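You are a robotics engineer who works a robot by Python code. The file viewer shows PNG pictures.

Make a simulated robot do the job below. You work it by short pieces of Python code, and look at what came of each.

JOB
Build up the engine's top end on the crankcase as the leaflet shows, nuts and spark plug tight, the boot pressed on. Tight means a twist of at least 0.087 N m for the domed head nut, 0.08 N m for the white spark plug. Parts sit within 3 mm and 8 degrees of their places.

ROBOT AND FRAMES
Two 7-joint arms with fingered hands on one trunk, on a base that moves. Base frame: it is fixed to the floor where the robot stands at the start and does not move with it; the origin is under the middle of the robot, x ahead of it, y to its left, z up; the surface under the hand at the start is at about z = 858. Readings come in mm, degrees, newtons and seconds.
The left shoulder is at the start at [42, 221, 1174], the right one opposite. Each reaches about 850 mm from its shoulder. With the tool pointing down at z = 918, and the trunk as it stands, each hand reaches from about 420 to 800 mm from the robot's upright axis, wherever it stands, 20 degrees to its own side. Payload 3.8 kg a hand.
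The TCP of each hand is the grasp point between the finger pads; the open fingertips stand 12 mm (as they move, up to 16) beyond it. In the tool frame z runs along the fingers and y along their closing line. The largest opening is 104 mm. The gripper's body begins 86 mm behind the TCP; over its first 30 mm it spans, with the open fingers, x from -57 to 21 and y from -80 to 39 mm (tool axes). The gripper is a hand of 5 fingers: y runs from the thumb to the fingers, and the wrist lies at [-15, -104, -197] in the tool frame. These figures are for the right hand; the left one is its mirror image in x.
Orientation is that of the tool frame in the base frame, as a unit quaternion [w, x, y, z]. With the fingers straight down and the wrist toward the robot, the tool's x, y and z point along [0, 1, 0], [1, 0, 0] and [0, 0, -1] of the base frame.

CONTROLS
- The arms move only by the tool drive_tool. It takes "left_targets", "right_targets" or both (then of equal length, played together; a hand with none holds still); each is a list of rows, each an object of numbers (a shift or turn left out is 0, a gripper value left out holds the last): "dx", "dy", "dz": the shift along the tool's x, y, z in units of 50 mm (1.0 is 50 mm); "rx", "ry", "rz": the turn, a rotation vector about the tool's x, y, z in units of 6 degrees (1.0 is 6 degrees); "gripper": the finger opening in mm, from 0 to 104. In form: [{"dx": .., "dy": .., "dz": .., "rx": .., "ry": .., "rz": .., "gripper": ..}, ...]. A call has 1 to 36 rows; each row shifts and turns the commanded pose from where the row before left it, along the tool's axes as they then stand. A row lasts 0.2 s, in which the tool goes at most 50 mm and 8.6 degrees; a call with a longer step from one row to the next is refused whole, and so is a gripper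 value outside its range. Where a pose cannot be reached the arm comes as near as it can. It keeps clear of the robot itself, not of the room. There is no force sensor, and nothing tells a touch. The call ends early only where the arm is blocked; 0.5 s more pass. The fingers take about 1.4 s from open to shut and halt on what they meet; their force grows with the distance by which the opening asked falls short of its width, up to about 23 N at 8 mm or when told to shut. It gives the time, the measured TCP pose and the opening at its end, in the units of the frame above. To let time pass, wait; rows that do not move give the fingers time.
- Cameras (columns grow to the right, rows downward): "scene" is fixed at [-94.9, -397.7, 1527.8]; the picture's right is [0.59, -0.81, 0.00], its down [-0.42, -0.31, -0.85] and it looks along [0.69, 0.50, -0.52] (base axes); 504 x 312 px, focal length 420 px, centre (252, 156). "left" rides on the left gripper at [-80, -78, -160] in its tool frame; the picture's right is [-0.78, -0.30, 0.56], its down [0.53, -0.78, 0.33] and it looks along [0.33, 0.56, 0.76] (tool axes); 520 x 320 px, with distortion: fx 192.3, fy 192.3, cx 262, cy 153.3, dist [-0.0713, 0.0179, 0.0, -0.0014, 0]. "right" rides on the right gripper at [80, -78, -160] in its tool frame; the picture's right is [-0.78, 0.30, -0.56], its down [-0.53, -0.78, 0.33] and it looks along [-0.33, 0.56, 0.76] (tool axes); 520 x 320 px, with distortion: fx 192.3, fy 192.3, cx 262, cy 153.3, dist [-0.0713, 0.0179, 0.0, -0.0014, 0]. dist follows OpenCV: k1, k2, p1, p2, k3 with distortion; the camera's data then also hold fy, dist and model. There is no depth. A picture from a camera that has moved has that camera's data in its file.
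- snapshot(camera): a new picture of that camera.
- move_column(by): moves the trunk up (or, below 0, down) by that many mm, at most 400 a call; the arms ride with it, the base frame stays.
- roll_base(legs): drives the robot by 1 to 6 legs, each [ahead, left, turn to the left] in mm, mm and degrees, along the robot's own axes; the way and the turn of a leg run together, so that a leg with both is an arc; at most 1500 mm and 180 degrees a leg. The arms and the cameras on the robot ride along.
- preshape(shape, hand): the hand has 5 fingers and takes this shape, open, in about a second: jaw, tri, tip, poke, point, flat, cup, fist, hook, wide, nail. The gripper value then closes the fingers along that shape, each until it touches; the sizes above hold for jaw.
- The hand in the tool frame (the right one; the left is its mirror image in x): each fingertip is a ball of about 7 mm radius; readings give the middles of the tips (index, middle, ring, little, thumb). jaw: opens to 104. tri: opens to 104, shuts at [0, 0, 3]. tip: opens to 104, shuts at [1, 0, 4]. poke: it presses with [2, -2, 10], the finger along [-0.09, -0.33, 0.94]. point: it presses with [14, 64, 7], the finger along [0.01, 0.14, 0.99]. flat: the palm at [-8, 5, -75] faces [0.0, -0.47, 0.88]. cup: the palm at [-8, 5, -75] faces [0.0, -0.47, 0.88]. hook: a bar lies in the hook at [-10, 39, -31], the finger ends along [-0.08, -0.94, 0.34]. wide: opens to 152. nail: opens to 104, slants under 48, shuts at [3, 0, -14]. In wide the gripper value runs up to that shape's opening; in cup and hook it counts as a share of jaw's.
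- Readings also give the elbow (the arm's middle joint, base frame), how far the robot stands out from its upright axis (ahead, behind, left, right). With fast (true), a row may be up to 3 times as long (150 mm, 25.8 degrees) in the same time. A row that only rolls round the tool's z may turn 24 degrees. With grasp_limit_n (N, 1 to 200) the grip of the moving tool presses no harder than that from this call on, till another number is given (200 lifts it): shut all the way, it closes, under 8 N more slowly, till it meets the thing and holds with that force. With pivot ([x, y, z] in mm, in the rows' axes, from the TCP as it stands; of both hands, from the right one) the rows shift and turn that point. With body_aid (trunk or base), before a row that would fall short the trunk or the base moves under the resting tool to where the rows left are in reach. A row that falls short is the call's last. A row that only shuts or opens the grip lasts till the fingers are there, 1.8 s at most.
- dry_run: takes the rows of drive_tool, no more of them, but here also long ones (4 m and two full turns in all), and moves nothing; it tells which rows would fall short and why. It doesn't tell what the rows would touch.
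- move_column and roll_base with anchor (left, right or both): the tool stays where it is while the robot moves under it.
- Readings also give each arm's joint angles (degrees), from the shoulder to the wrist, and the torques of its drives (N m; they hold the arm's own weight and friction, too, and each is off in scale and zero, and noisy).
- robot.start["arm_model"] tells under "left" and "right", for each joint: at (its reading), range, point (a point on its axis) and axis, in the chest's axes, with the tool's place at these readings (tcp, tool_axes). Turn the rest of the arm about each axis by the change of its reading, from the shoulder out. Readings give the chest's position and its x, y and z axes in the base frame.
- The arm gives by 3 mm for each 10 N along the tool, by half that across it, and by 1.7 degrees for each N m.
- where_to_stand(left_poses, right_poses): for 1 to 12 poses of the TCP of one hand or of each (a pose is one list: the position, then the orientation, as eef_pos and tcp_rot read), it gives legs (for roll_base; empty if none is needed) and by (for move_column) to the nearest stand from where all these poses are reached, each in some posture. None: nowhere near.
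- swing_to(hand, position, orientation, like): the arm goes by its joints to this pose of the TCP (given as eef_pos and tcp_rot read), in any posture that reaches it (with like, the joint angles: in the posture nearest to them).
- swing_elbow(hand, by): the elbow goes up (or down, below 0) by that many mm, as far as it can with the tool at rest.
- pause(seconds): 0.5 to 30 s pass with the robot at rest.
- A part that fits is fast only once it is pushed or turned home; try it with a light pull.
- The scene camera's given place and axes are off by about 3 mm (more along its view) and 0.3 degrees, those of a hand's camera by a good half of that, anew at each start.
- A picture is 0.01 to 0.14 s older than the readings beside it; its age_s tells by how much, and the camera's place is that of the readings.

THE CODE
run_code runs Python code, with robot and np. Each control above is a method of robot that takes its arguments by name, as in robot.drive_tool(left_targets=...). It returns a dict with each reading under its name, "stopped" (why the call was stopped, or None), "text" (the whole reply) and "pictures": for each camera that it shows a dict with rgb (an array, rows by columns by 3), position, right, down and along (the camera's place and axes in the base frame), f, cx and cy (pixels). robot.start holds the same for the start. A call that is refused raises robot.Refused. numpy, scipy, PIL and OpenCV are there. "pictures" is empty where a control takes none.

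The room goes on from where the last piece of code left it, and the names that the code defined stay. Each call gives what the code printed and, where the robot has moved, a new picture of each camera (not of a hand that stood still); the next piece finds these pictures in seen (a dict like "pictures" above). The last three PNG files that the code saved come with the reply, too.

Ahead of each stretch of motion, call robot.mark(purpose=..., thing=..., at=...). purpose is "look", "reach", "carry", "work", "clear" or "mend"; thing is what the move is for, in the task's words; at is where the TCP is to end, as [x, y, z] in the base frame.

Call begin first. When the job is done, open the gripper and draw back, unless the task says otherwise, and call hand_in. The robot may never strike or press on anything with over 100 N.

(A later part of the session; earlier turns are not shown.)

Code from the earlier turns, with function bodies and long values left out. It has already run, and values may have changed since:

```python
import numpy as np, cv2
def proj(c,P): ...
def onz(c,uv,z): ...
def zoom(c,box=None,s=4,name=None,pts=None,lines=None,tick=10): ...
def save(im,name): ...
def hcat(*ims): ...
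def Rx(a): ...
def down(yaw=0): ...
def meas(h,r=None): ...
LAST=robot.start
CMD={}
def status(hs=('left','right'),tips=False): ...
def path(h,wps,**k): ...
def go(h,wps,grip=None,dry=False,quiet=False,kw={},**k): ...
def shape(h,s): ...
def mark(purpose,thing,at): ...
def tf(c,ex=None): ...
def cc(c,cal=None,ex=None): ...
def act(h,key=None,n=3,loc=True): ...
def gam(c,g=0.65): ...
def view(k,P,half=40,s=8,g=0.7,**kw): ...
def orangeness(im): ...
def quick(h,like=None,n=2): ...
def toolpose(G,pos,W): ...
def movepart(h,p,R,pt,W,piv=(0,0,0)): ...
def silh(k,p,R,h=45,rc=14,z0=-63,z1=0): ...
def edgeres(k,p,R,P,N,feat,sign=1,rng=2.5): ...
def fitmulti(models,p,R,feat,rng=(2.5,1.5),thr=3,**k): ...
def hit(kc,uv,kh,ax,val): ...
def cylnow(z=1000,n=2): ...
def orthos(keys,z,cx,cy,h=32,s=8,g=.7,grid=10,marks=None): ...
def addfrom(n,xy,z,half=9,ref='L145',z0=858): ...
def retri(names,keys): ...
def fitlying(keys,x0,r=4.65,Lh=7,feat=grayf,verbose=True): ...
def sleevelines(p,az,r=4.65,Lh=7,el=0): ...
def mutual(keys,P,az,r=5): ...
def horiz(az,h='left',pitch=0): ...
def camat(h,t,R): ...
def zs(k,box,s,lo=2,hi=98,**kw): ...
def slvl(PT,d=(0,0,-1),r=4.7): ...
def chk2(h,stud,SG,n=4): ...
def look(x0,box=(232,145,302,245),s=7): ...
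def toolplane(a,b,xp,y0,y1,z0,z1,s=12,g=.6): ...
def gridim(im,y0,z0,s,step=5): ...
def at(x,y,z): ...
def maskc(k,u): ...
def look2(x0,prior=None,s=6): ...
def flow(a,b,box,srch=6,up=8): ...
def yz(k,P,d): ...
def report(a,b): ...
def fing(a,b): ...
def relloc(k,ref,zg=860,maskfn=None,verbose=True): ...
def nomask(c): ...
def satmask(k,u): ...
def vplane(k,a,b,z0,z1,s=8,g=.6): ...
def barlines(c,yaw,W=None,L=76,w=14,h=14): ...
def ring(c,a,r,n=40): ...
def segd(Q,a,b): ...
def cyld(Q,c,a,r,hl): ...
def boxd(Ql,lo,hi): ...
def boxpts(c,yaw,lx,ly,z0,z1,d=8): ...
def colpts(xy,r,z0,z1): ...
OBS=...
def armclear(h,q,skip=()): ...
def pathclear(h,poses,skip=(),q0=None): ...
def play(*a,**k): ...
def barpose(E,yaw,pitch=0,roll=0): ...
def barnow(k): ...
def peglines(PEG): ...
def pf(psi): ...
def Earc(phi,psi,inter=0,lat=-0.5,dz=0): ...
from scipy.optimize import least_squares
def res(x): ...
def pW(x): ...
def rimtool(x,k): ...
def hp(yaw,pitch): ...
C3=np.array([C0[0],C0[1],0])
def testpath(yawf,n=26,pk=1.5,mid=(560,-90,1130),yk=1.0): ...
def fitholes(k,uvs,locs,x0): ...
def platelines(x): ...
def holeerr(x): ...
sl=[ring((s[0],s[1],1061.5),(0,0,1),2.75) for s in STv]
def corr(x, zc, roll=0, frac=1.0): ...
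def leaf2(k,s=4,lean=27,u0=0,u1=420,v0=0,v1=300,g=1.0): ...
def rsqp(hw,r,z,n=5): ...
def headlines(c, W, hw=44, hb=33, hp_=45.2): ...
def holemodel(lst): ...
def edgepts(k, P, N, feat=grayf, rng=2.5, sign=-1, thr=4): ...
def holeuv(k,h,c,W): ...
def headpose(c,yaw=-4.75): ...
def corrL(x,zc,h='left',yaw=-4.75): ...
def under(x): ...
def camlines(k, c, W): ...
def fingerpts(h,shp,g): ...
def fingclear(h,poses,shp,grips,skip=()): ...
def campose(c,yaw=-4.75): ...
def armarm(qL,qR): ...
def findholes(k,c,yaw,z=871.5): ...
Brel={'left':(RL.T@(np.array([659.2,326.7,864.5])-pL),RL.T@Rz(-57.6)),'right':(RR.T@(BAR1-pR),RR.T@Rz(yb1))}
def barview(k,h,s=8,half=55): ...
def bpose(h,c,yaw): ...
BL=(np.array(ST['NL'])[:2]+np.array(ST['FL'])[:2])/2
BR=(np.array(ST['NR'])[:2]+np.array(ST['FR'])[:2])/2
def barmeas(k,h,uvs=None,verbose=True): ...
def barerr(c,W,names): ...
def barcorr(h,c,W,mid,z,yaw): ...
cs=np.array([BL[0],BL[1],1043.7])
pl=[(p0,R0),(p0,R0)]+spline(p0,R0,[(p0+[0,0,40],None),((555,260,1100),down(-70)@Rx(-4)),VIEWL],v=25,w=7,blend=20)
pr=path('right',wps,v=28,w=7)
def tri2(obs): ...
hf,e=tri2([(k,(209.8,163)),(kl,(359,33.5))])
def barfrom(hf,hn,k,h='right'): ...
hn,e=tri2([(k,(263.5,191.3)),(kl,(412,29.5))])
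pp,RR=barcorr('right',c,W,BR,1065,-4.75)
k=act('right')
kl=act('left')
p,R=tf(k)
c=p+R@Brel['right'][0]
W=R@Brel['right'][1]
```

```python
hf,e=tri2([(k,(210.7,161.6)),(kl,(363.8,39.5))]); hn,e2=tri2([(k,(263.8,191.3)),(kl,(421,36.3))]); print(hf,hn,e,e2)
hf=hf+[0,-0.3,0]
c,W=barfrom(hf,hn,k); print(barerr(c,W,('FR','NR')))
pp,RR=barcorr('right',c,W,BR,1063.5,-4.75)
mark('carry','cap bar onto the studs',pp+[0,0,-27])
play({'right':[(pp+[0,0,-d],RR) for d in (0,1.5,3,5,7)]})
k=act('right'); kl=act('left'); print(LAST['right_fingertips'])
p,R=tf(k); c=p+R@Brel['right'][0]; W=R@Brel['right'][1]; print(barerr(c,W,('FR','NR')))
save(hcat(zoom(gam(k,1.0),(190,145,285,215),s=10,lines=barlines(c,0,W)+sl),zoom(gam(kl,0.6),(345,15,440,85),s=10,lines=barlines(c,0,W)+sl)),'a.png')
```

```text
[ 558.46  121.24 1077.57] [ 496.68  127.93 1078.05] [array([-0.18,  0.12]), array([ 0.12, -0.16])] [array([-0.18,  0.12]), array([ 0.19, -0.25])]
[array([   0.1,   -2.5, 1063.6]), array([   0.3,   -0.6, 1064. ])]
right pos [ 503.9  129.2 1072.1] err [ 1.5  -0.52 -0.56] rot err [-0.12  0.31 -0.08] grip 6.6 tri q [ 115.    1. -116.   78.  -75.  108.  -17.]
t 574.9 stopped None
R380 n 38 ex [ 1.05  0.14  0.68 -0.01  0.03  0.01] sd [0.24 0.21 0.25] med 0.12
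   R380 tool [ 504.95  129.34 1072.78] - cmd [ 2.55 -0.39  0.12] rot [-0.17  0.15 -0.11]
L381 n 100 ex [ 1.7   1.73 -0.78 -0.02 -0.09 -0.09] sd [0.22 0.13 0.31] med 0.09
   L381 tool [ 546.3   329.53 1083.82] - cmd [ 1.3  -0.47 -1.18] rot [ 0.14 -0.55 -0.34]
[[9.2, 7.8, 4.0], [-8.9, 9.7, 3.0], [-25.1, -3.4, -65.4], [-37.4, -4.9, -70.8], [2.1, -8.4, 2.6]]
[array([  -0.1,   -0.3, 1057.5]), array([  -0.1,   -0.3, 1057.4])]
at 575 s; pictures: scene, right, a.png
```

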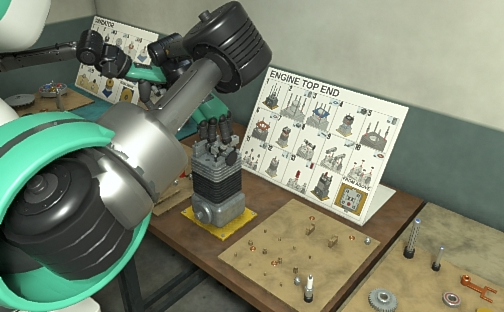

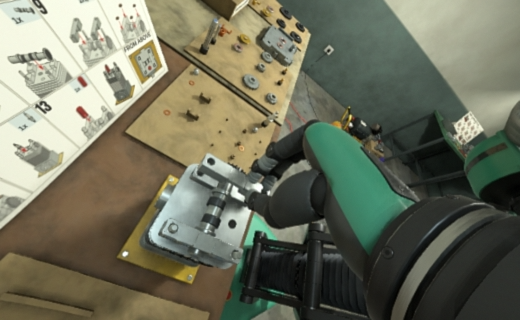

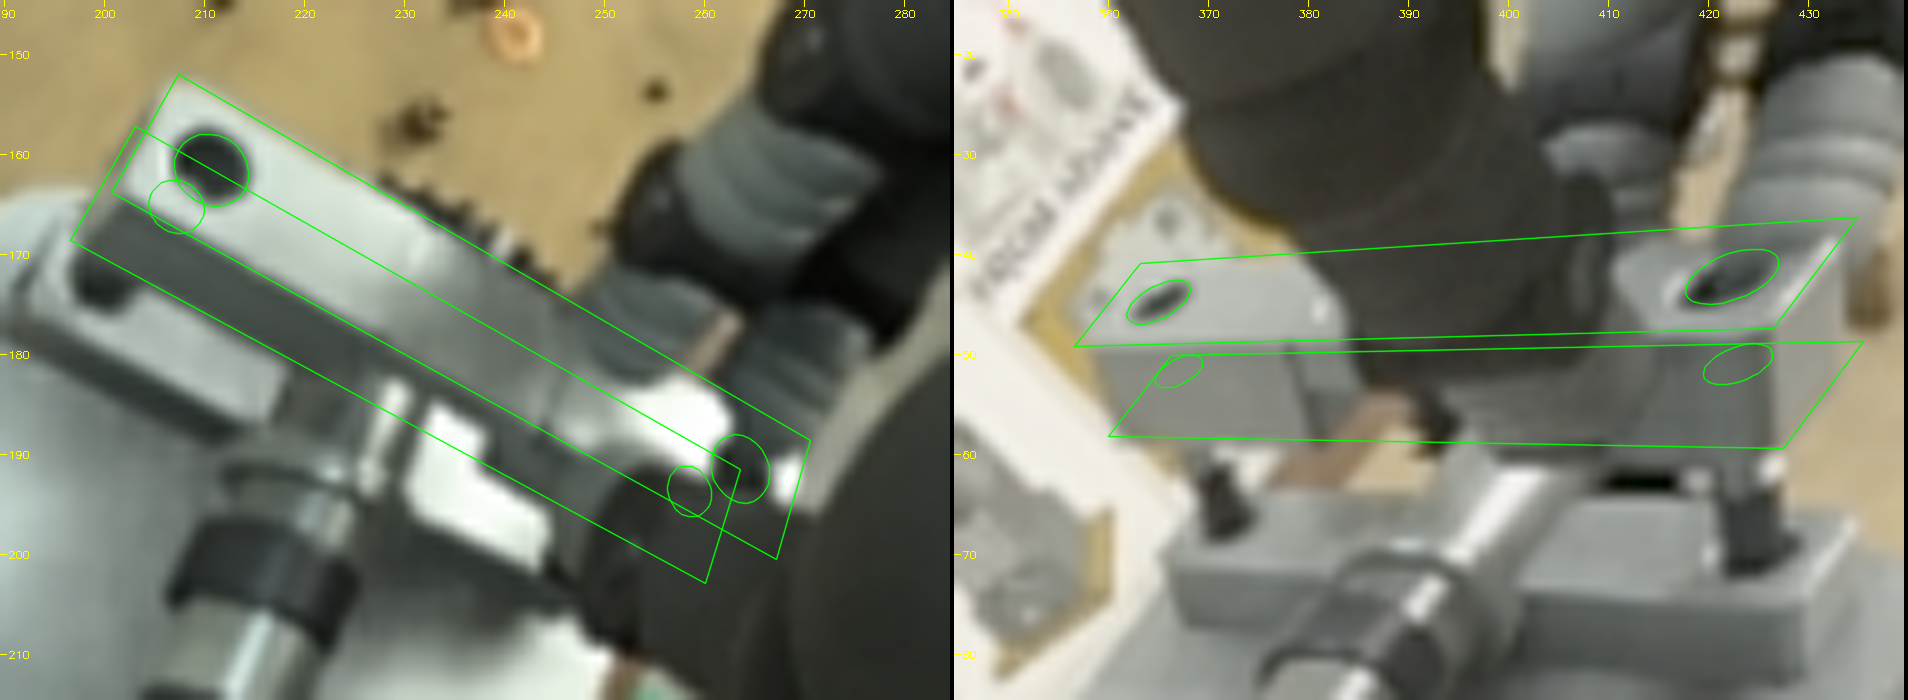

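```python
p0,R0=CMD['right']; p1=p0+[0,0.3,-13.5]
ps=[(p0+[0,0.1,-3],R0),(p0+[0,0.2,-7.5],R0),(p0+[0,0.3,-11.5],R0),(p1,R0),(p1,R0),(p1,R0),(p1+[0,0,4],R0),(p1+[0,0,15],R0),(p1+[0,-1,26],R0)]
play({'right':ps},{'right':[0,0,0,0,22,22,22,22,22]})
k=act('right'); kl=act('left'); print(LAST['right_fingertips'])
L=barlines(np.array([BL[0],BL[1],1043.7]),-4.75)+barlines(np.array([BR[0],BR[1],1043.7]),-4.75)
save(hcat(view(k,C3+[0,0,1045],half=55,s=8,lines=L),view(kl,C3+[0,0,1045],half=55,s=8)),'a.png')
```

```text
right pos [ 504.7  129.2 1085.7] err [2.3  0.18 0.54] rot err [-0.12  0.31 -0.08] grip 22.5 tri q [ 116.    1. -116.   78.  -74.  109.  -17.]
t 577.8 stopped None
R382 n 41 ex [ 0.33 -0.21 -0.19 -0.08  0.05 -0.06] sd [0.24 0.2  0.21] med 0.09
   R382 tool [ 505.03  128.99 1085.51] - cmd [ 2.63 -0.04  0.35] rot [-0.11  0.14 -0.15]
L383 n 100 ex [ 1.69  1.65 -0.74 -0.02 -0.09 -0.09] sd [0.23 0.13 0.3 ] med 0.09
   L383 tool [ 546.09  329.55 1083.96] - cmd [ 1.09 -0.45 -1.04] rot [ 0.13 -0.57 -0.35]
[[9.0, 17.2, 4.6], [-9.0, 17.4, 4.2], [-24.4, -6.8, -55.8], [-36.2, -7.9, -61.9], [0.5, -18.8, 0.8]]
at 578 s; pictures: scene, right, a.png
```

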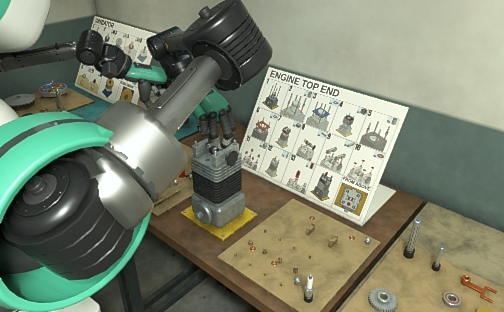

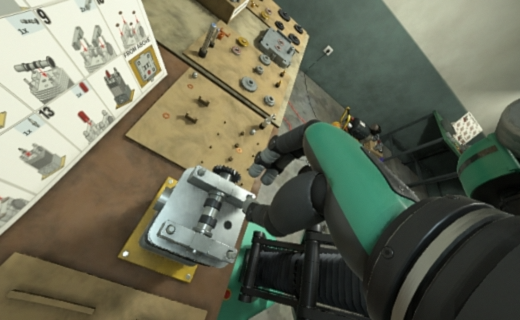

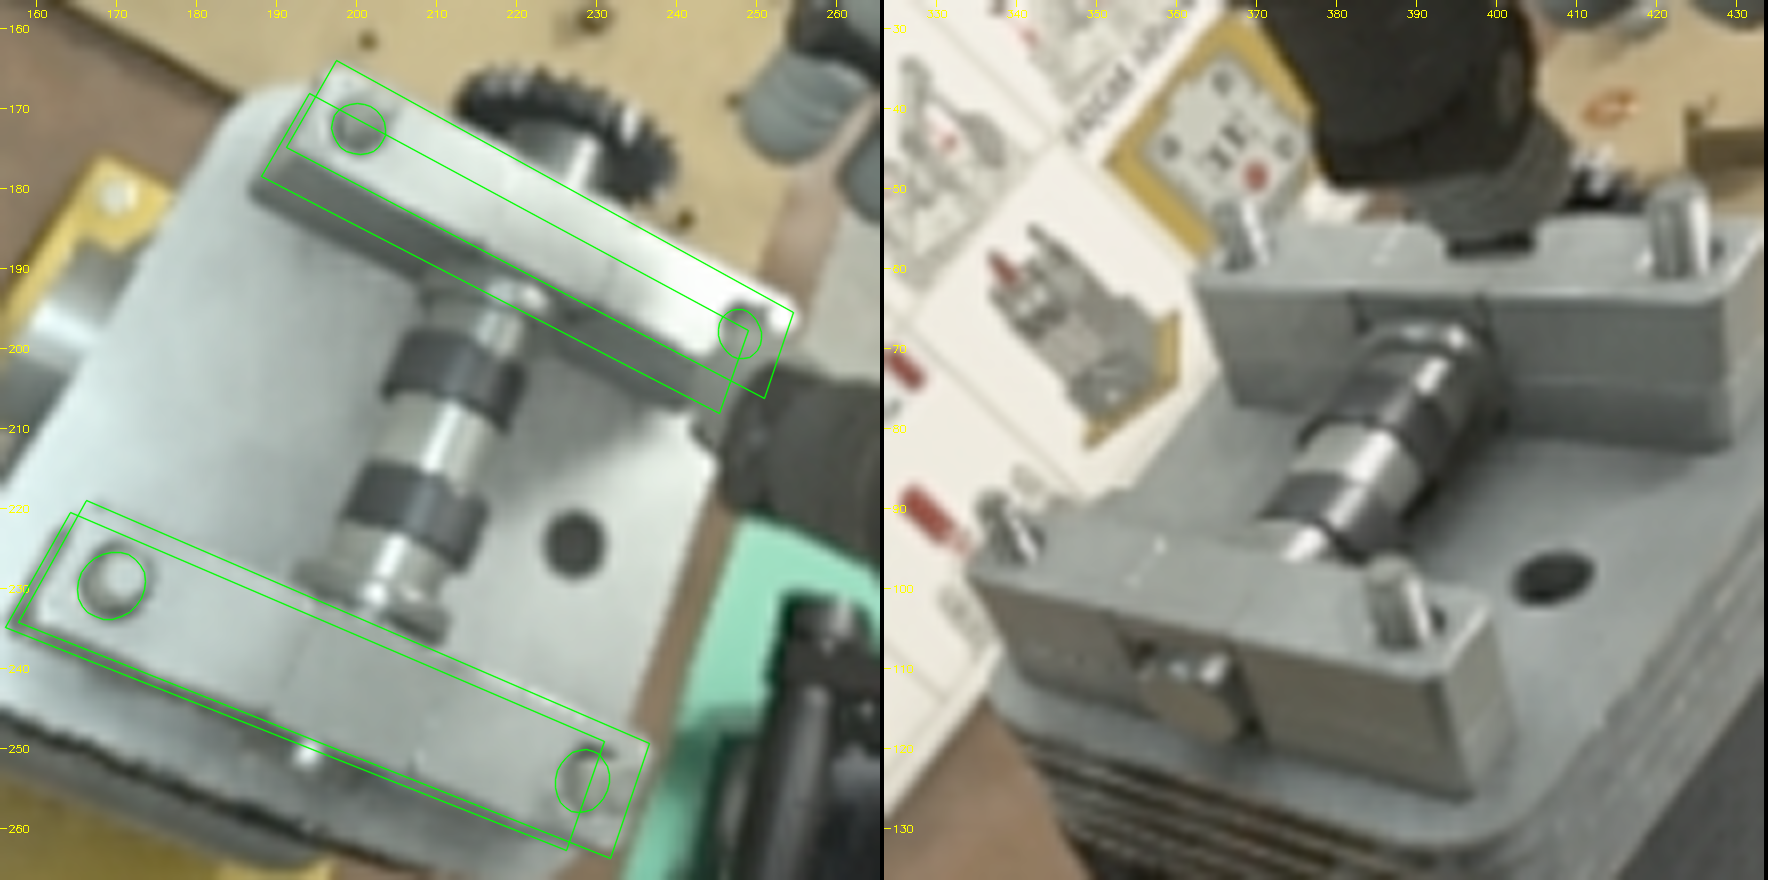

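```python
OBS['barR']=boxpts(BR,-4.8,76,14,1037,1051,d=5)
def washer(k,xy,z=859.0):
    # fit the outer and inner circle of a copper washer on a level plane
    P=[];N=[]
    for r,sg in ((7,1),(3.5,-1)):
        for a in np.linspace(0,2*np.pi,24 if r>5 else 12,endpoint=False):
            P.append((r*np.cos(a),r*np.sin(a),0)); N.append((sg*np.cos(a),sg*np.sin(a),0))
    P=np.array(P); N=np.array(N); c=np.array([xy[0],xy[1],z]); out=None
    for rng in (3,2,1.5):
        e,ok=edgepts(k,(c+P)[:24],N[:24],feat=orangeness,rng=rng,thr=1.0)
        if ok.sum()<8: return None
        Q=np.array([onz(cc(k),a,z) for a in e[ok]])[:,:2]
        s=least_squares(lambda v:np.append(np.linalg.norm(Q-v[:2],axis=1)-v[2],0.5*(v[2]-7.2)),[c[0],c[1],7],loss='soft_l1',f_scale=0.2); c=np.array([s.x[0],s.x[1],z])
    return c,round(s.x[2],2),int(ok.sum()),round(float(np.median(np.abs(s.fun))),2)
for kk in ('R355','R356','R320'): print(kk,washer(kk,(646,-42)),washer(kk,(641,-151)))
for kk in ('R363','R371','R325'): print(kk,washer(kk,(477,13)),washer(kk,(469,-50)))
W3=np.array([645.5,-42.,859]); Rw=down(-20)@Rx(-0.5)
def nailtcp(c,R,z): 
    p=np.array(c,float)-R@np.array([2.6,-0.6,0]); p[2]=z; return p
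mark('reach','washer',nailtcp(W3,Rw,850))
shape('right','nail')
p0,R0=CMD['right']
pr=path('right',[((530,60,1095),down(-80)),((620,-35,960),down(-35)),(nailtcp(W3,Rw,866),Rw)],v=36,w=7.5)
pl=path('left',[((550,338,1000),down(-12)@Rx(-4)),((550,333,915),down(-5))],v=25,nmin=len(pr))
gr=list(np.linspace(90,24,7))+[24]*(len(pr)-7)
print(len(pr),len(pl),pathclear('right',pr),pathclear('left',pl),fingclear('right',pr,'nail',gr)[:8])
```

```text
R355 (array([648.41, -42.85, 859.  ]), np.float64(6.89), 24, 0.07) (array([ 641.2, -152.6,  859. ]), np.float64(7.26), 24, 0.13)
R356 (array([647.08, -41.72, 859.  ]), np.float64(6.87), 24, 0.03) (array([ 639.62, -151.24,  859.  ]), np.float64(7.23), 24, 0.21)
R320 (array([649.36, -42.15, 859.  ]), np.float64(7.15), 24, 0.29) (array([ 643.04, -151.59,  859.  ]), np.float64(7.13), 24, 0.3)
R363 (array([476.04,  12.19, 859.  ]), np.float64(6.85), 24, 0.04) (array([467.09, -51.28, 859.  ]), np.float64(6.92), 24, 0.11)
R371 (array([476.26,  12.75, 859.  ]), np.float64(6.87), 24, 0.05) (array([467.02, -50.85, 859.  ]), np.float64(6.88), 24, 0.07)
R325 (array([475.99,  13.41, 859.  ]), np.float64(6.82), 24, 0.06) (array([466.93, -49.8 , 859.  ]), np.float64(7.05), 24, 0.07)
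right pos [ 504.3  128.7 1085.2] err [ 1.9  -0.32  0.04] rot err [-0.12  0.31 -0.08] grip 95.7 nail q [ 116.    2. -116.   78.  -74.  109.  -17.]
   tips [[0.7, 55.0, 3.1], [-9.3, -3.7, -42.8], [-24.4, -6.8, -55.8], [-36.2, -7.9, -61.9], [0.7, -57.5, 1.2]]
t 578.7 stopped None
12 12 ((29.0, 'camera', 'head', 11, 0.0), array([  99.,   28., -135.,   80., -125.,   44.,  -80.])) ((53.8, 'camera', 'barL', 11, 0.0), array([ 55.,  54., -70., 110.,  36., -63.,  56.])) [(25, 'studs'), (24, 'studs'), (20, 'camshaft'), (28, 'camshaft'), (38, 'camshaft'), (55, 'camshaft'), (79, 'camshaft'), (100, 'head')]
at 579 s; pictures: scene, right
```

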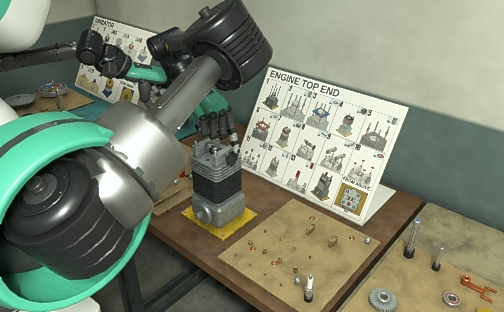

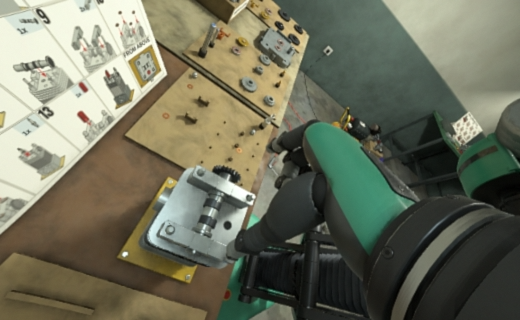

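```python
W3=np.array([647.8,-42.2,859])
pr=path('right',[((530,60,1095),down(-80)),((620,-35,960),down(-35)),(nailtcp(W3,Rw,864)+[-0.8,0,0],Rw)],v=36,w=7.5)
play({'left':pl,'right':pr},{'right':list(np.linspace(90,24,7))+[24]*(len(pr)-7),'left':[26]*len(pl)})
k=quick('right'); print(k,LAST['right_fingertips'])
w=washer(k,W3); print(w)
p,R=tf(k); print('in tool',R.T@(w[0]-p))
save(view(k,w[0],half=45,s=10,lines=[ring(w[0],(0,0,1),6.9)]),'a.png')
```

```text
left pos [552.3 331.  914.4] err [ 2.3 -2.  -0.6] rot err [-0.11 -0.56 -0.27] grip 24.3 tri q [ 55.  54. -70. 109.  35. -62.  56.]
right pos [646.3 -46.  863.7] err [-0.37 -1.15 -0.3 ] rot err [0.05 0.24 0.05] grip 24.5 nail q [  93.   32. -126.   79. -129.   48.  -85.]
t 582.0 stopped None
R384 [[2.9, 20.3, -14.0], [-9.5, -2.8, -47.5], [-24.5, -7.4, -55.1], [-36.2, -7.9, -61.9], [2.1, -20.0, -15.3]]
(array([648.02, -42.84, 859.  ]), np.float64(7.09), 24, 0.1)
in tool [3.55 0.52 4.71]
at 582 s; pictures: scene, right, left, a.png
```

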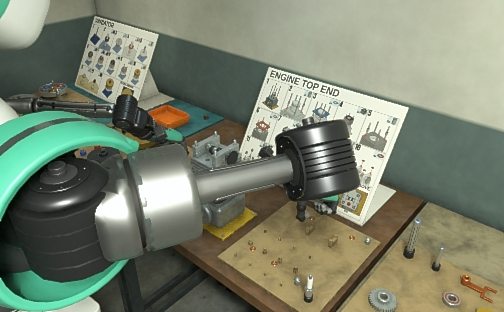

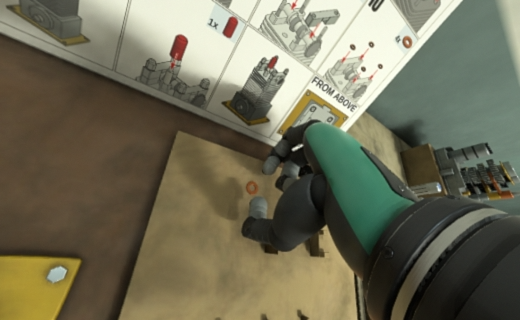

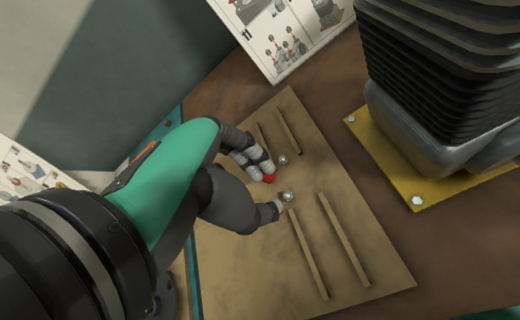

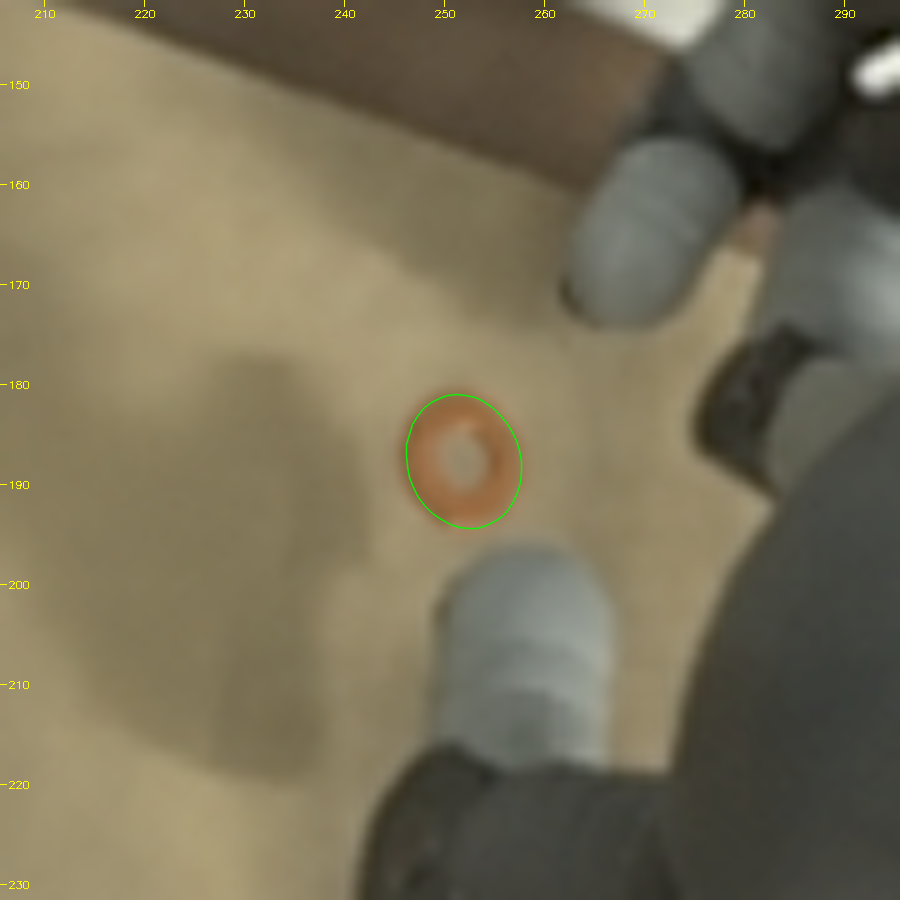

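```python
p0,R0=CMD['right']; d=R0@np.array([0.6,1.4,0]); tg=p0+d; tg[2]=848.6
go('right',[(tg,R0)],v=6)
k=quick('right'); print(k,LAST['right_fingertips'],LAST['right_joint torques'])
w=washer(k,W3,858.4); print(w)
p,R=tf(k); print('in tool',R.T@(w[0]-p))
save(view(k,w[0],half=30,s=14,lines=[ring(w[0],(0,0,1),6.9)]),'a.png')
```

```text
right pos [650.1 -44.8 850.3] err [ 1.9  -0.04  1.7 ] rot err [ 0.09 -0.01 -0.2 ] grip 25.0 nail q [  91.   31. -126.   77. -130.   47.  -85.]
t 583.3 stopped None
R385 [[2.4, 19.7, -14.2], [-9.5, -2.8, -47.5], [-24.5, -7.4, -55.1], [-36.2, -7.9, -61.9], [2.1, -20.0, -15.3]] [13.25, 0.04, 4.86, -0.67, -0.27, 0.04, -0.02]
(array([648.9 , -42.63, 858.4 ]), np.float64(7.1), 24, 0.11)
in tool [ 1.65 -1.81 -8.11]
at 583 s; pictures: scene, right, a.png
```

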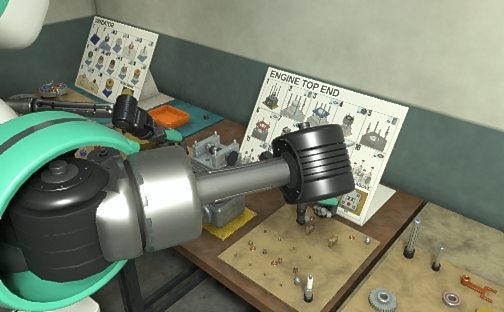

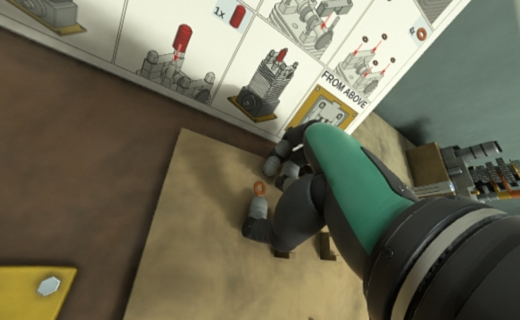

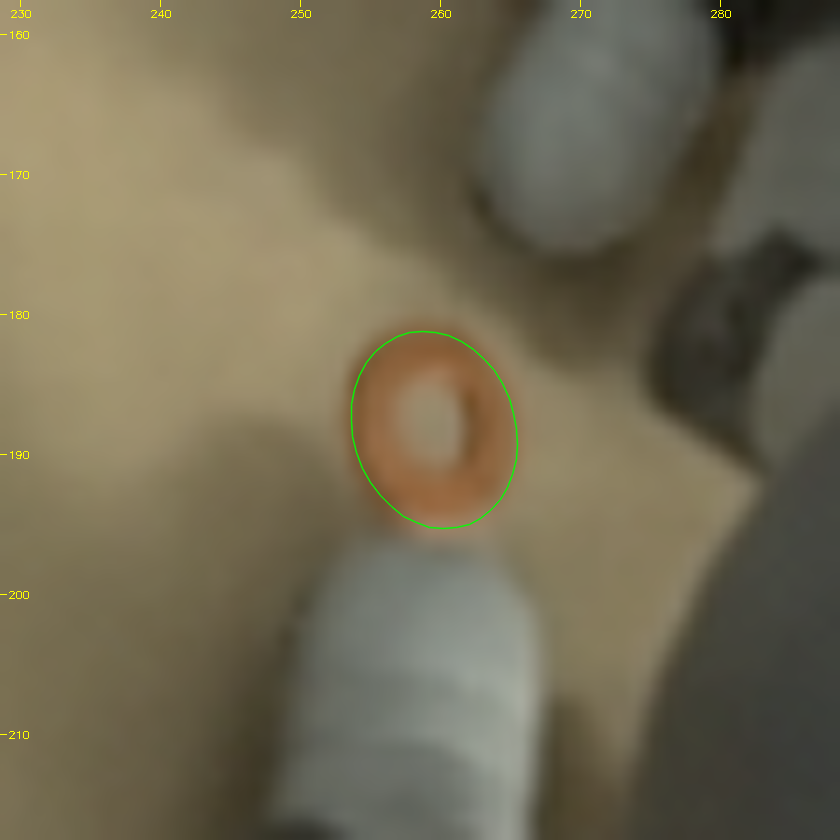

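```python
p0,R0=CMD['right']; p1=p0+[0,0,-1.5]
play({'right':[(p1,R0),(p1,R0)]},{'right':[24,0]},grasp_limit_n=5)
k=quick('right'); print(k,LAST['right_fingertips'],LAST['right_joint torques'])
save(zoom(gam(k,0.6),(232,158,292,218),s=14),'a.png')
```

```text
right pos [649.4 -45.8 850.9] err [ 1.2  -1.04  3.8 ] rot err [ 0.15 -0.1  -0.36] grip 16.8 nail q [  91.   31. -126.   76. -130.   47.  -84.]
t 584.2 stopped None
R386 [[2.8, 13.5, -14.5], [-9.5, -2.8, -47.5], [-24.5, -7.4, -55.1], [-36.2, -7.9, -61.9], [3.3, -15.3, -14.7]] [11.27, -0.5, 4.29, -0.06, 0.07, 0.01, -0.11]
at 585 s; pictures: scene, right, a.png
```

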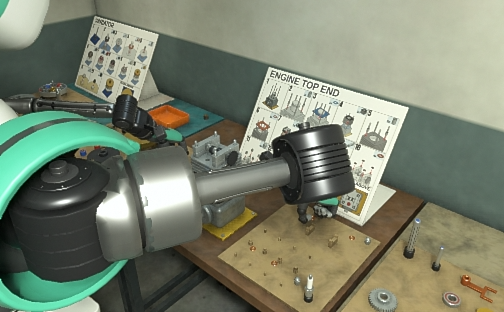

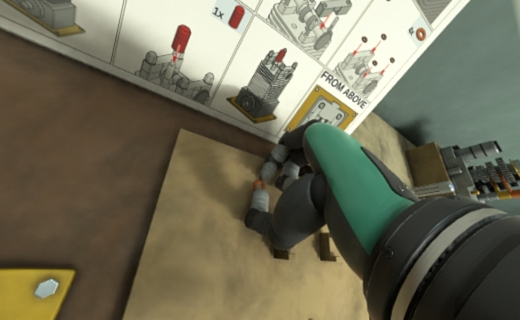

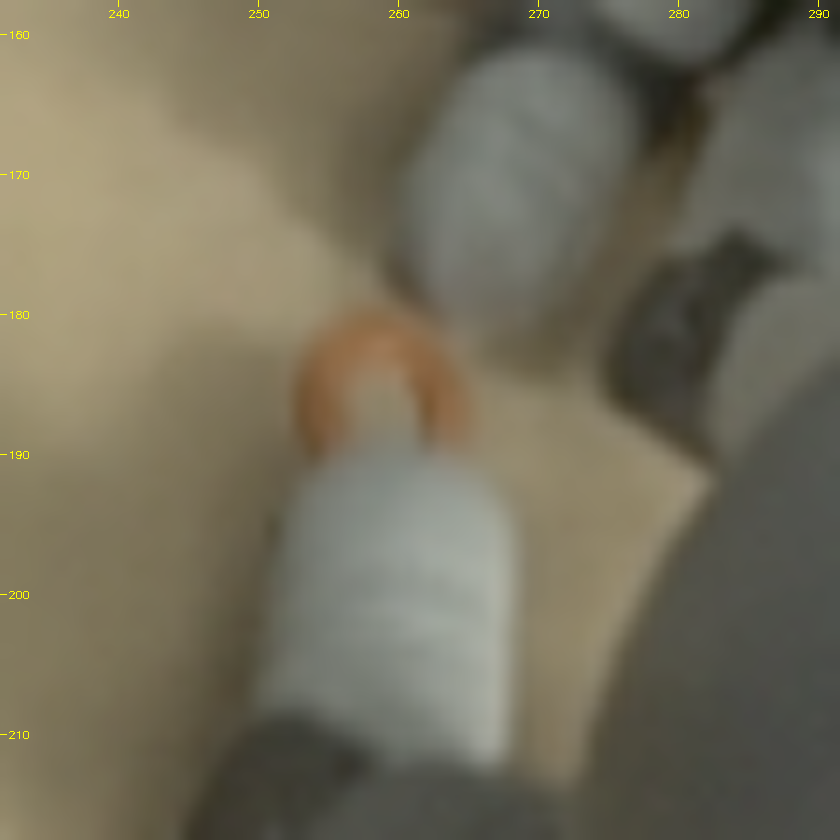

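```python
robot.mark(purpose='carry',thing='washer',at=[558,123,1052])
p0,R0=CMD['right']
play({'right':[(p0,R0)]*2},{'right':[0,0]})
k=quick('right'); print(k,LAST['right_fingertips'],LAST['right_joint torques'])
a=zoom(gam(k,0.6),(232,158,292,218),s=14); save(a,'a.png')
```

```text
right pos [649.7 -45.3 851. ] err [ 1.5  -0.54  3.9 ] rot err [ 0.15 -0.1  -0.36] grip 8.4 nail q [  91.   30. -126.   76. -130.   47.  -84.]
t 585.4 stopped None
R387 [[2.7, 9.9, -14.3], [-9.2, -3.2, -52.6], [-25.5, -7.1, -59.7], [-35.9, -6.8, -65.8], [1.4, -11.9, -15.0]] [11.45, -0.3, 3.84, 0.34, 0.08, 0.05, -0.13]
at 585 s; pictures: scene, right, a.png
```

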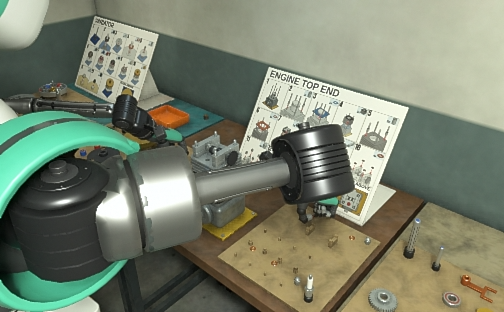

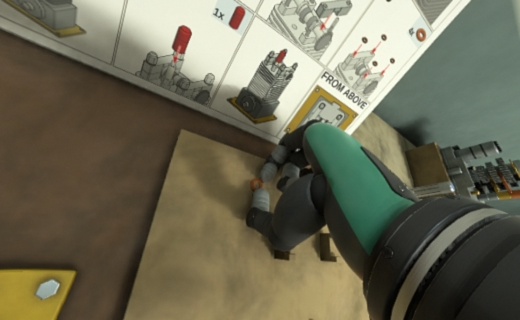

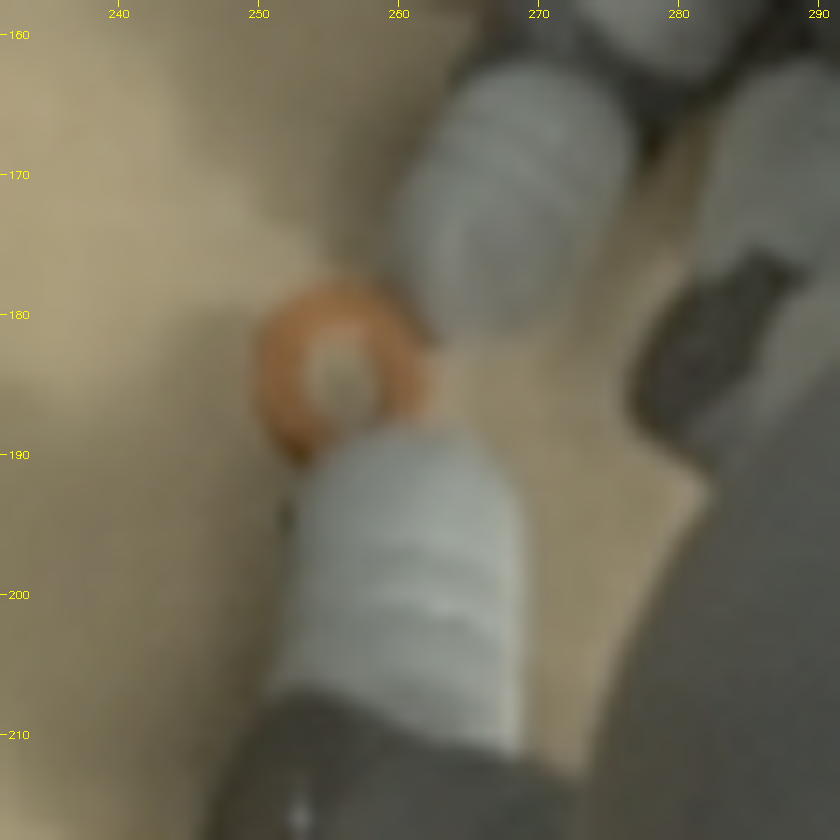

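```python
p0,R0=CMD['right']
def wtool(k,z=None,zt=None):
    p,R=tf(k)
    if z is None: z=(p+R@np.array([2.5,0,zt]))[2]
    return z
w=washer(k,(651,-39),858.4); p,R=tf(k); print(w,R.T@(w[0]-p))
d=R.T@(w[0]-p)-np.array([2.2,-0.6,0]); d[2]=0
p1=p0+[0,0,4.5]; p2=p1+R0@d+[0,0,1]
mark('mend','washer',p2)
play({'right':[(p0+[0,0,2],R0),(p1,R0),(p2,R0)]},{'right':[20,20,20]})
k=quick('right'); print(k,LAST['right_fingertips'],LAST['right_joint torques'])
w=washer(k,w[0],858.4); p,R=tf(k); print(w,R.T@(w[0]-p))
save(zoom(gam(k,0.6),(232,158,292,218),s=14,lines=[ring(w[0],(0,0,1),6.9)]),'a.png')
```

```text
(array([651.44, -39.66, 858.4 ]), np.float64(7.13), 20, 0.2) [ 5.94 -0.24 -7.37]
right pos [651.1 -41.3 850.9] err [ 1.29  0.08 -1.7 ] rot err [ 0.05  0.24 -0.2 ] grip 19.8 nail q [  91.   30. -125.   76. -129.   47.  -85.]
t 586.5 stopped None
R388 [[3.4, 17.1, -14.4], [-8.9, -2.9, -51.8], [-25.5, -7.1, -59.7], [-35.9, -6.8, -65.8], [2.1, -17.9, -14.7]] [15.44, -0.22, 6.91, -2.1, -0.6, 0.15, -0.03]
(array([651.28, -38.73, 858.4 ]), np.float64(7.08), 24, 0.09) [ 2.48 -0.68 -7.5 ]
at 587 s; pictures: scene, right, a.png
```

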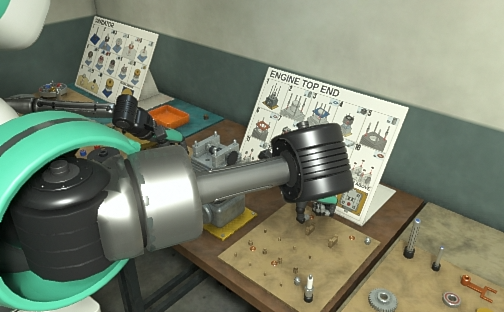

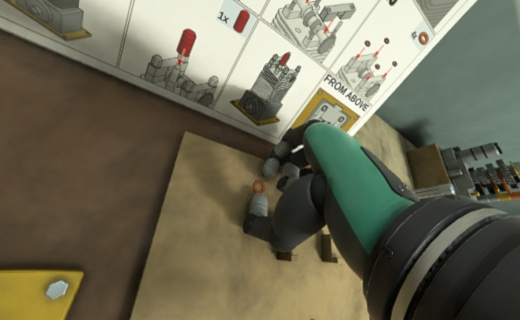

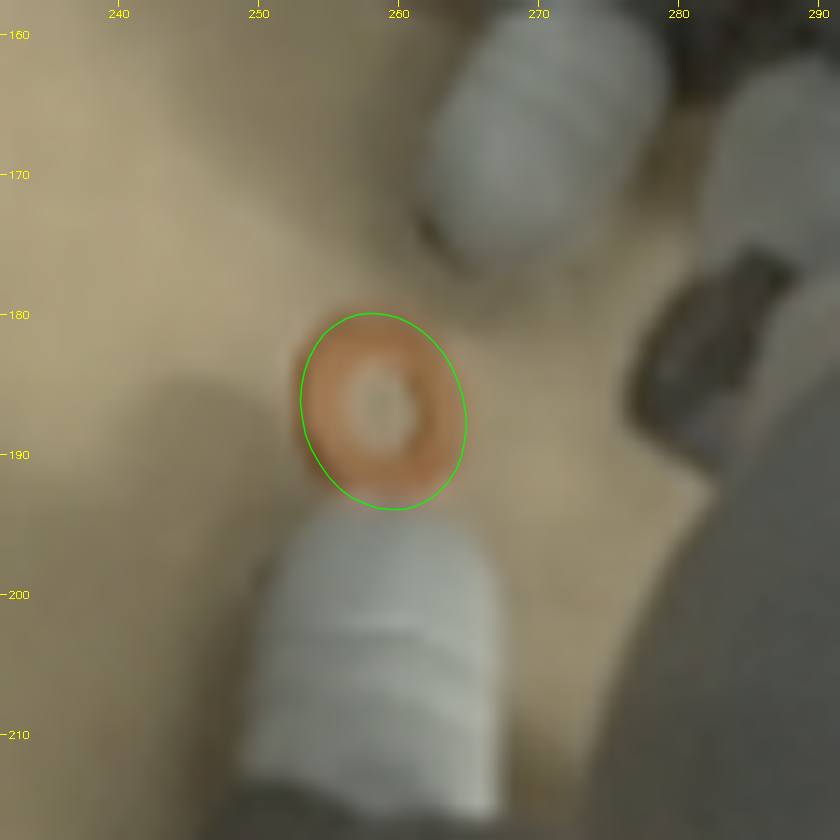

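```python
status()
k=quick('right'); print(k)
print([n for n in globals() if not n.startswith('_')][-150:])
print(LAST.keys())
print(LAST['right_fingertips'])
save(zoom(gam(k,0.8),(180,90,340,230),s=6),'a.png')
```

```text
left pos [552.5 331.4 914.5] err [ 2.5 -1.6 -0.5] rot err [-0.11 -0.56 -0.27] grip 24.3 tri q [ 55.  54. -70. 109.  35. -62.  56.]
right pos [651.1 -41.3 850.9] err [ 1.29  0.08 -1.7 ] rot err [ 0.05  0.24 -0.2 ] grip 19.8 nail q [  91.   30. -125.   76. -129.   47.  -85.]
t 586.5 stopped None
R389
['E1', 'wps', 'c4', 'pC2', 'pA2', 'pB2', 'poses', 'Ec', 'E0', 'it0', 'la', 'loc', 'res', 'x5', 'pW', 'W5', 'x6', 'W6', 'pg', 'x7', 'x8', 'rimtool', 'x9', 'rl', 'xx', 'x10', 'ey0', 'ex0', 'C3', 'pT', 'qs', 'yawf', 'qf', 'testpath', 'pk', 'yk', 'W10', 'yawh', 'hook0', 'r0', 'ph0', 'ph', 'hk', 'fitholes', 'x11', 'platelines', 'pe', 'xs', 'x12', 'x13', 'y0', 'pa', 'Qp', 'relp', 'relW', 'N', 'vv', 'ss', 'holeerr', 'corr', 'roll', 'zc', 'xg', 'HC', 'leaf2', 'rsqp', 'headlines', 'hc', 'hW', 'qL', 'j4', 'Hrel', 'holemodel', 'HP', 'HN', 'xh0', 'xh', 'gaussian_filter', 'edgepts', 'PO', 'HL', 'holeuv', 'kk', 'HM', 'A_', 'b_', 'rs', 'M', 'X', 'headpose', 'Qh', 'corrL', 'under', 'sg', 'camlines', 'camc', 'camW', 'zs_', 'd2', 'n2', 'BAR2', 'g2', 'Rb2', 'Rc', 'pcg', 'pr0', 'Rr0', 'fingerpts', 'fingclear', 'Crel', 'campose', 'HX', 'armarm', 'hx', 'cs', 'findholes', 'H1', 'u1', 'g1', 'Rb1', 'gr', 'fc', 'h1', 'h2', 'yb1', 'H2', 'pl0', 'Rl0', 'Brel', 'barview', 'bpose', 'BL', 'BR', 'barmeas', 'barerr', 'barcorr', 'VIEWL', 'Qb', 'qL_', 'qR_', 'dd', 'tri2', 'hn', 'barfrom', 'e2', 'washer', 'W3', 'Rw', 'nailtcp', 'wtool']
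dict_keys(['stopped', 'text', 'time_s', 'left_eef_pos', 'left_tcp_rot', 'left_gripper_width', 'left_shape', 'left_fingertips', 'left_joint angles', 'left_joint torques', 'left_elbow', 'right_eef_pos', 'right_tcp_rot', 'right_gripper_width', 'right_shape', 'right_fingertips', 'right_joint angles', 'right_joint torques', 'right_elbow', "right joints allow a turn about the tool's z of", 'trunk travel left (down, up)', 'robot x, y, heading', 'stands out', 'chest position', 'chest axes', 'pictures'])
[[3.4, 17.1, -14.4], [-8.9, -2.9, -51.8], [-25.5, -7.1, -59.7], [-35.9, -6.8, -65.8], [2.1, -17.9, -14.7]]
at 587 s; pictures: a.png
```

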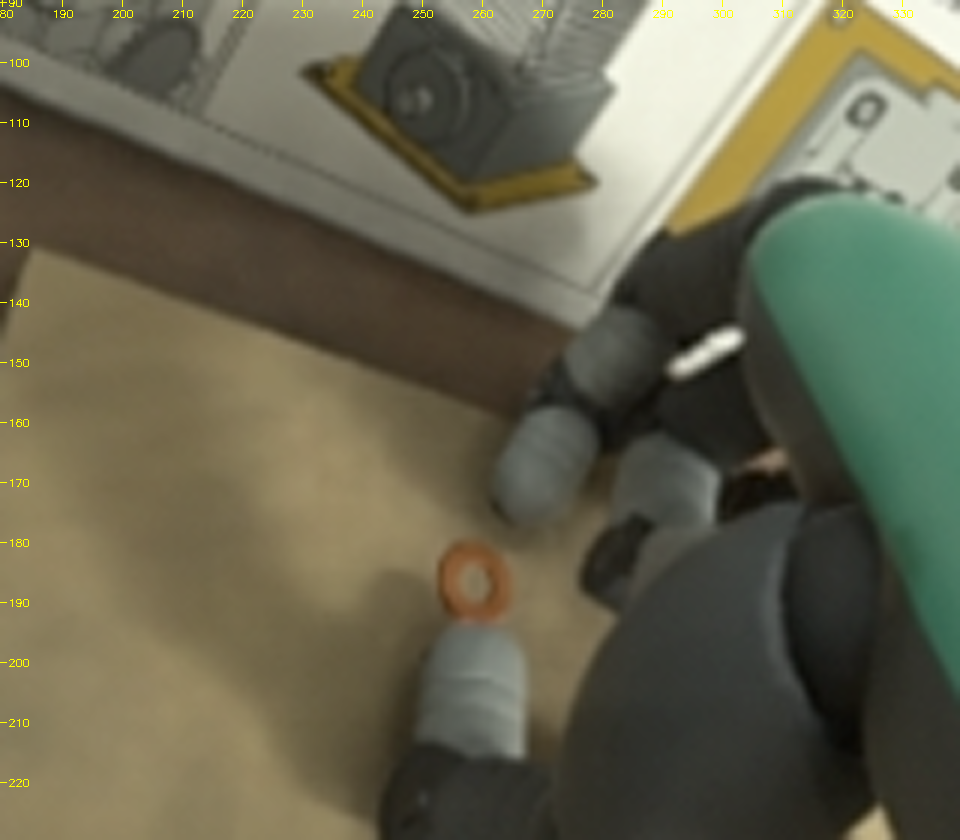

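```python
p,R=CMD['right']; print(p, R.round(3))
mark('reach','copper washer',[651,-41,850])
p1=p+R@np.array([0.5,0,0]); p1[2]=850.0
poses=[(p1,R),(p1,R),(p1,R)]; grips=[20,20,0]
for dz in (4,12,20):
    poses.append((p1+[0,0,dz],R)); grips.append(0)
r=play({'right':poses},{'right':grips},grasp_limit_n=2)
status()
k=quick('right'); print(k, LAST['right_fingertips'])
save(zoom(gam(k,0.8),(210,130,320,230),s=8),'a.png')
```

```text
[649.81 -41.38 852.6 ] [[ 0.34  0.94  0.01]
 [ 0.94 -0.34 -0.  ]
 [ 0.    0.01 -1.  ]]
right pos [649.1 -42.1 869.5] err [-0.88 -1.19 -0.5 ] rot err [ 0.05  0.24 -0.2 ] grip 0.0 nail q [  93.   31. -125.   79. -128.   49.  -86.]
t 588.4 stopped None
left pos [552.5 331.3 914.4] err [ 2.5 -1.7 -0.6] rot err [-0.11 -0.56 -0.27] grip 24.3 tri q [ 55.  54. -70. 109.  35. -62.  56.]
right pos [649.1 -42.1 869.5] err [-0.88 -1.19 -0.5 ] rot err [ 0.05  0.24 -0.2 ] grip 0.0 nail q [  93.   31. -125.   79. -128.   49.  -86.]
t 588.4 stopped None
R390 [[3.9, 3.8, -12.7], [-9.0, -2.7, -47.1], [-24.8, -7.0, -55.1], [-36.9, -7.7, -63.0], [2.7, -9.2, -15.4]]
at 588 s; pictures: scene, right, a.png
```

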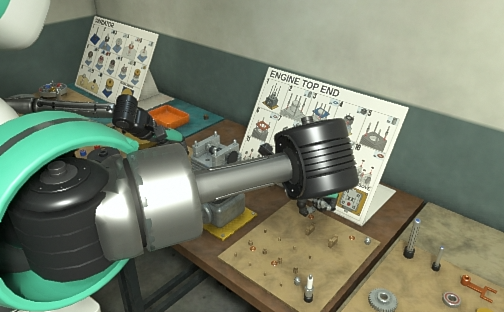

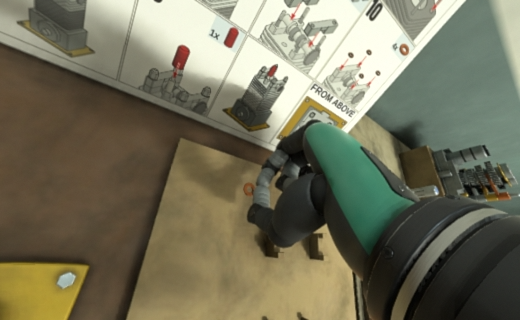

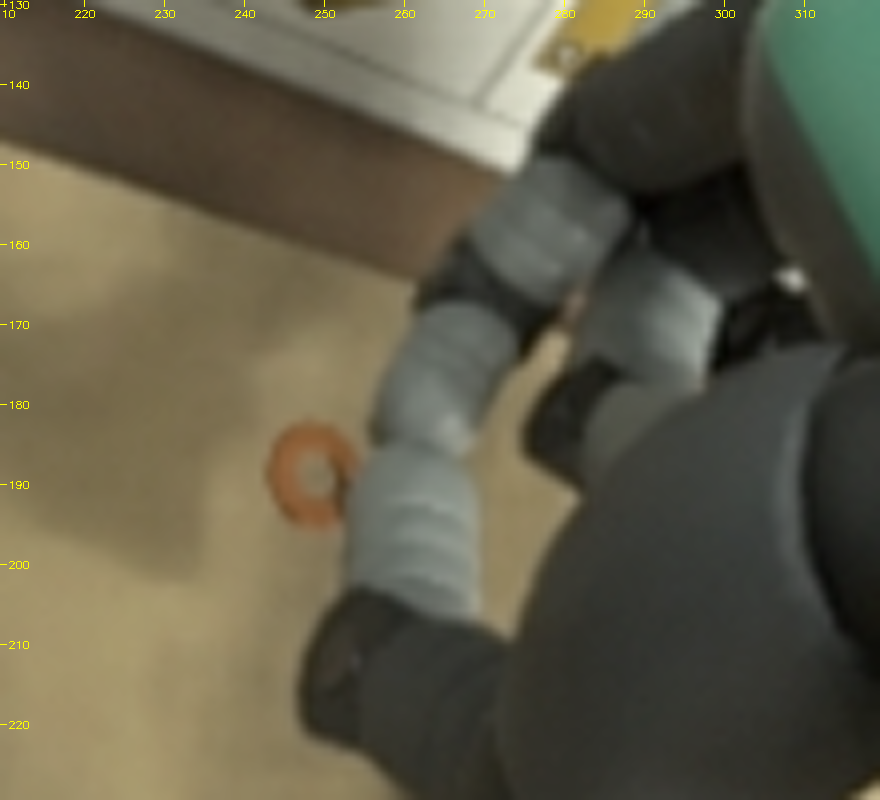

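```python
print(washer('R389',(651.3,-38.9)))
print(onz(cc('R390'),(249,188.5),858.4))
w=washer('R390',onz(cc('R390'),(249,188.5),858.4)[:2]); print(w)
print(r['text'][:1500])
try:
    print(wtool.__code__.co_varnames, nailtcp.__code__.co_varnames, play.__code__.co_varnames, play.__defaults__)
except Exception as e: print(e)
```

```text
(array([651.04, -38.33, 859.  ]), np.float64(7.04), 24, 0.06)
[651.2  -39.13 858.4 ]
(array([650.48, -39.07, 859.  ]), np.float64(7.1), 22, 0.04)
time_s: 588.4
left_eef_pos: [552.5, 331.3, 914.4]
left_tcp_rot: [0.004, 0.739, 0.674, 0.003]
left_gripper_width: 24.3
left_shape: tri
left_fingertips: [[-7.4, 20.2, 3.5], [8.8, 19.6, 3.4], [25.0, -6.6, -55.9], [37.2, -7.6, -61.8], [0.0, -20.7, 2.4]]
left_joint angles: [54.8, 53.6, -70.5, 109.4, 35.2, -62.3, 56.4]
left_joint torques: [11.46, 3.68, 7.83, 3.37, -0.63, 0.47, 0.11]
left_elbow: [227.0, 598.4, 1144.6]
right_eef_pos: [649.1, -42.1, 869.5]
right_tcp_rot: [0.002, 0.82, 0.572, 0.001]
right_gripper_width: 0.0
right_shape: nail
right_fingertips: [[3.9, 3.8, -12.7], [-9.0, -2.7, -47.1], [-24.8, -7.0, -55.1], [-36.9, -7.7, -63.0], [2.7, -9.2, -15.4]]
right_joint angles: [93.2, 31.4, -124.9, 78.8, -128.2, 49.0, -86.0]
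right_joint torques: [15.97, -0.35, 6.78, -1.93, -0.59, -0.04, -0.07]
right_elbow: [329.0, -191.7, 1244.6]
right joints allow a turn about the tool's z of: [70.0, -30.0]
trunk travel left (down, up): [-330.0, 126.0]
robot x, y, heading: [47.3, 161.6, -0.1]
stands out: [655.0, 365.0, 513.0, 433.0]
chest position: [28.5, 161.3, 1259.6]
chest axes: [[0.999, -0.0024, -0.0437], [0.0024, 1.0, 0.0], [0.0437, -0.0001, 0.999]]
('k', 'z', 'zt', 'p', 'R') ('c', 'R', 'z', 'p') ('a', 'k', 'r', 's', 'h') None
at 588 s; pictures: none, as the robot has not moved
```

```python
from scipy.spatial.transform import Rotation as Rot_
def raw(h,rows,**kw):
    global LAST
    r=robot.drive_tool(**{h+'_targets':rows},**kw)
    p,R=CMD[h][0].copy(),CMD[h][1].copy()
    for w in rows:
        p=p+R@(50*np.array([w.get('dx',0),w.get('dy',0),w.get('dz',0)],float))
        R=R@Rot_.from_rotvec(np.radians(6*np.array([w.get('rx',0),w.get('ry',0),w.get('rz',0)],float))).as_matrix()
    CMD[h]=(p,R); LAST=r
    if r['stopped']: print('STOPPED',r['stopped'])
    return r
def rowW(h,d,R=None,**kw):
    R=CMD[h][1] if R is None else R
    t=R.T@np.array(d,float)/50
    return dict(dx=float(t[0]),dy=float(t[1]),dz=float(t[2]),**kw)
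print(type(CMD['right']))
mark('mend','copper washer',[651,-41,850])
p,R=CMD['right']
r=play({'right':[(p+[0,0,-dz],R) for dz in (5,11,16,19,20)]},{'right':[20]*5},grasp_limit_n=8)
k=quick('right'); print(k, LAST['right_fingertips'],LAST['right_joint torques'])
w=washer(k,(651,-39)); print(w)
pm,Rm=meas('right'); print(Rm.T@(w[0]-[0,0,0.6]-pm))
save(zoom(gam(k,0.8),(210,130,320,230),s=8),'a.png')
```

```text
<class 'tuple'>
right pos [650.9 -40.3 850.4] err [0.92 0.61 0.4 ] rot err [ 0.02  0.08 -0.2 ] grip 19.6 nail q [  91.   30. -125.   76. -130.   48.  -85.]
t 589.9 stopped None
R391 [[3.1, 17.4, -14.3], [-9.0, -2.7, -47.1], [-24.8, -7.0, -55.1], [-36.9, -7.7, -63.0], [2.1, -17.6, -15.1]] [13.82, 0.51, 5.53, -1.13, -0.43, 0.06, -0.01]
(array([651.47, -37.32, 859.  ]), np.float64(7.04), 24, 0.12)
[ 2.99 -0.44 -8.  ]
at 590 s; pictures: scene, right, a.png
```

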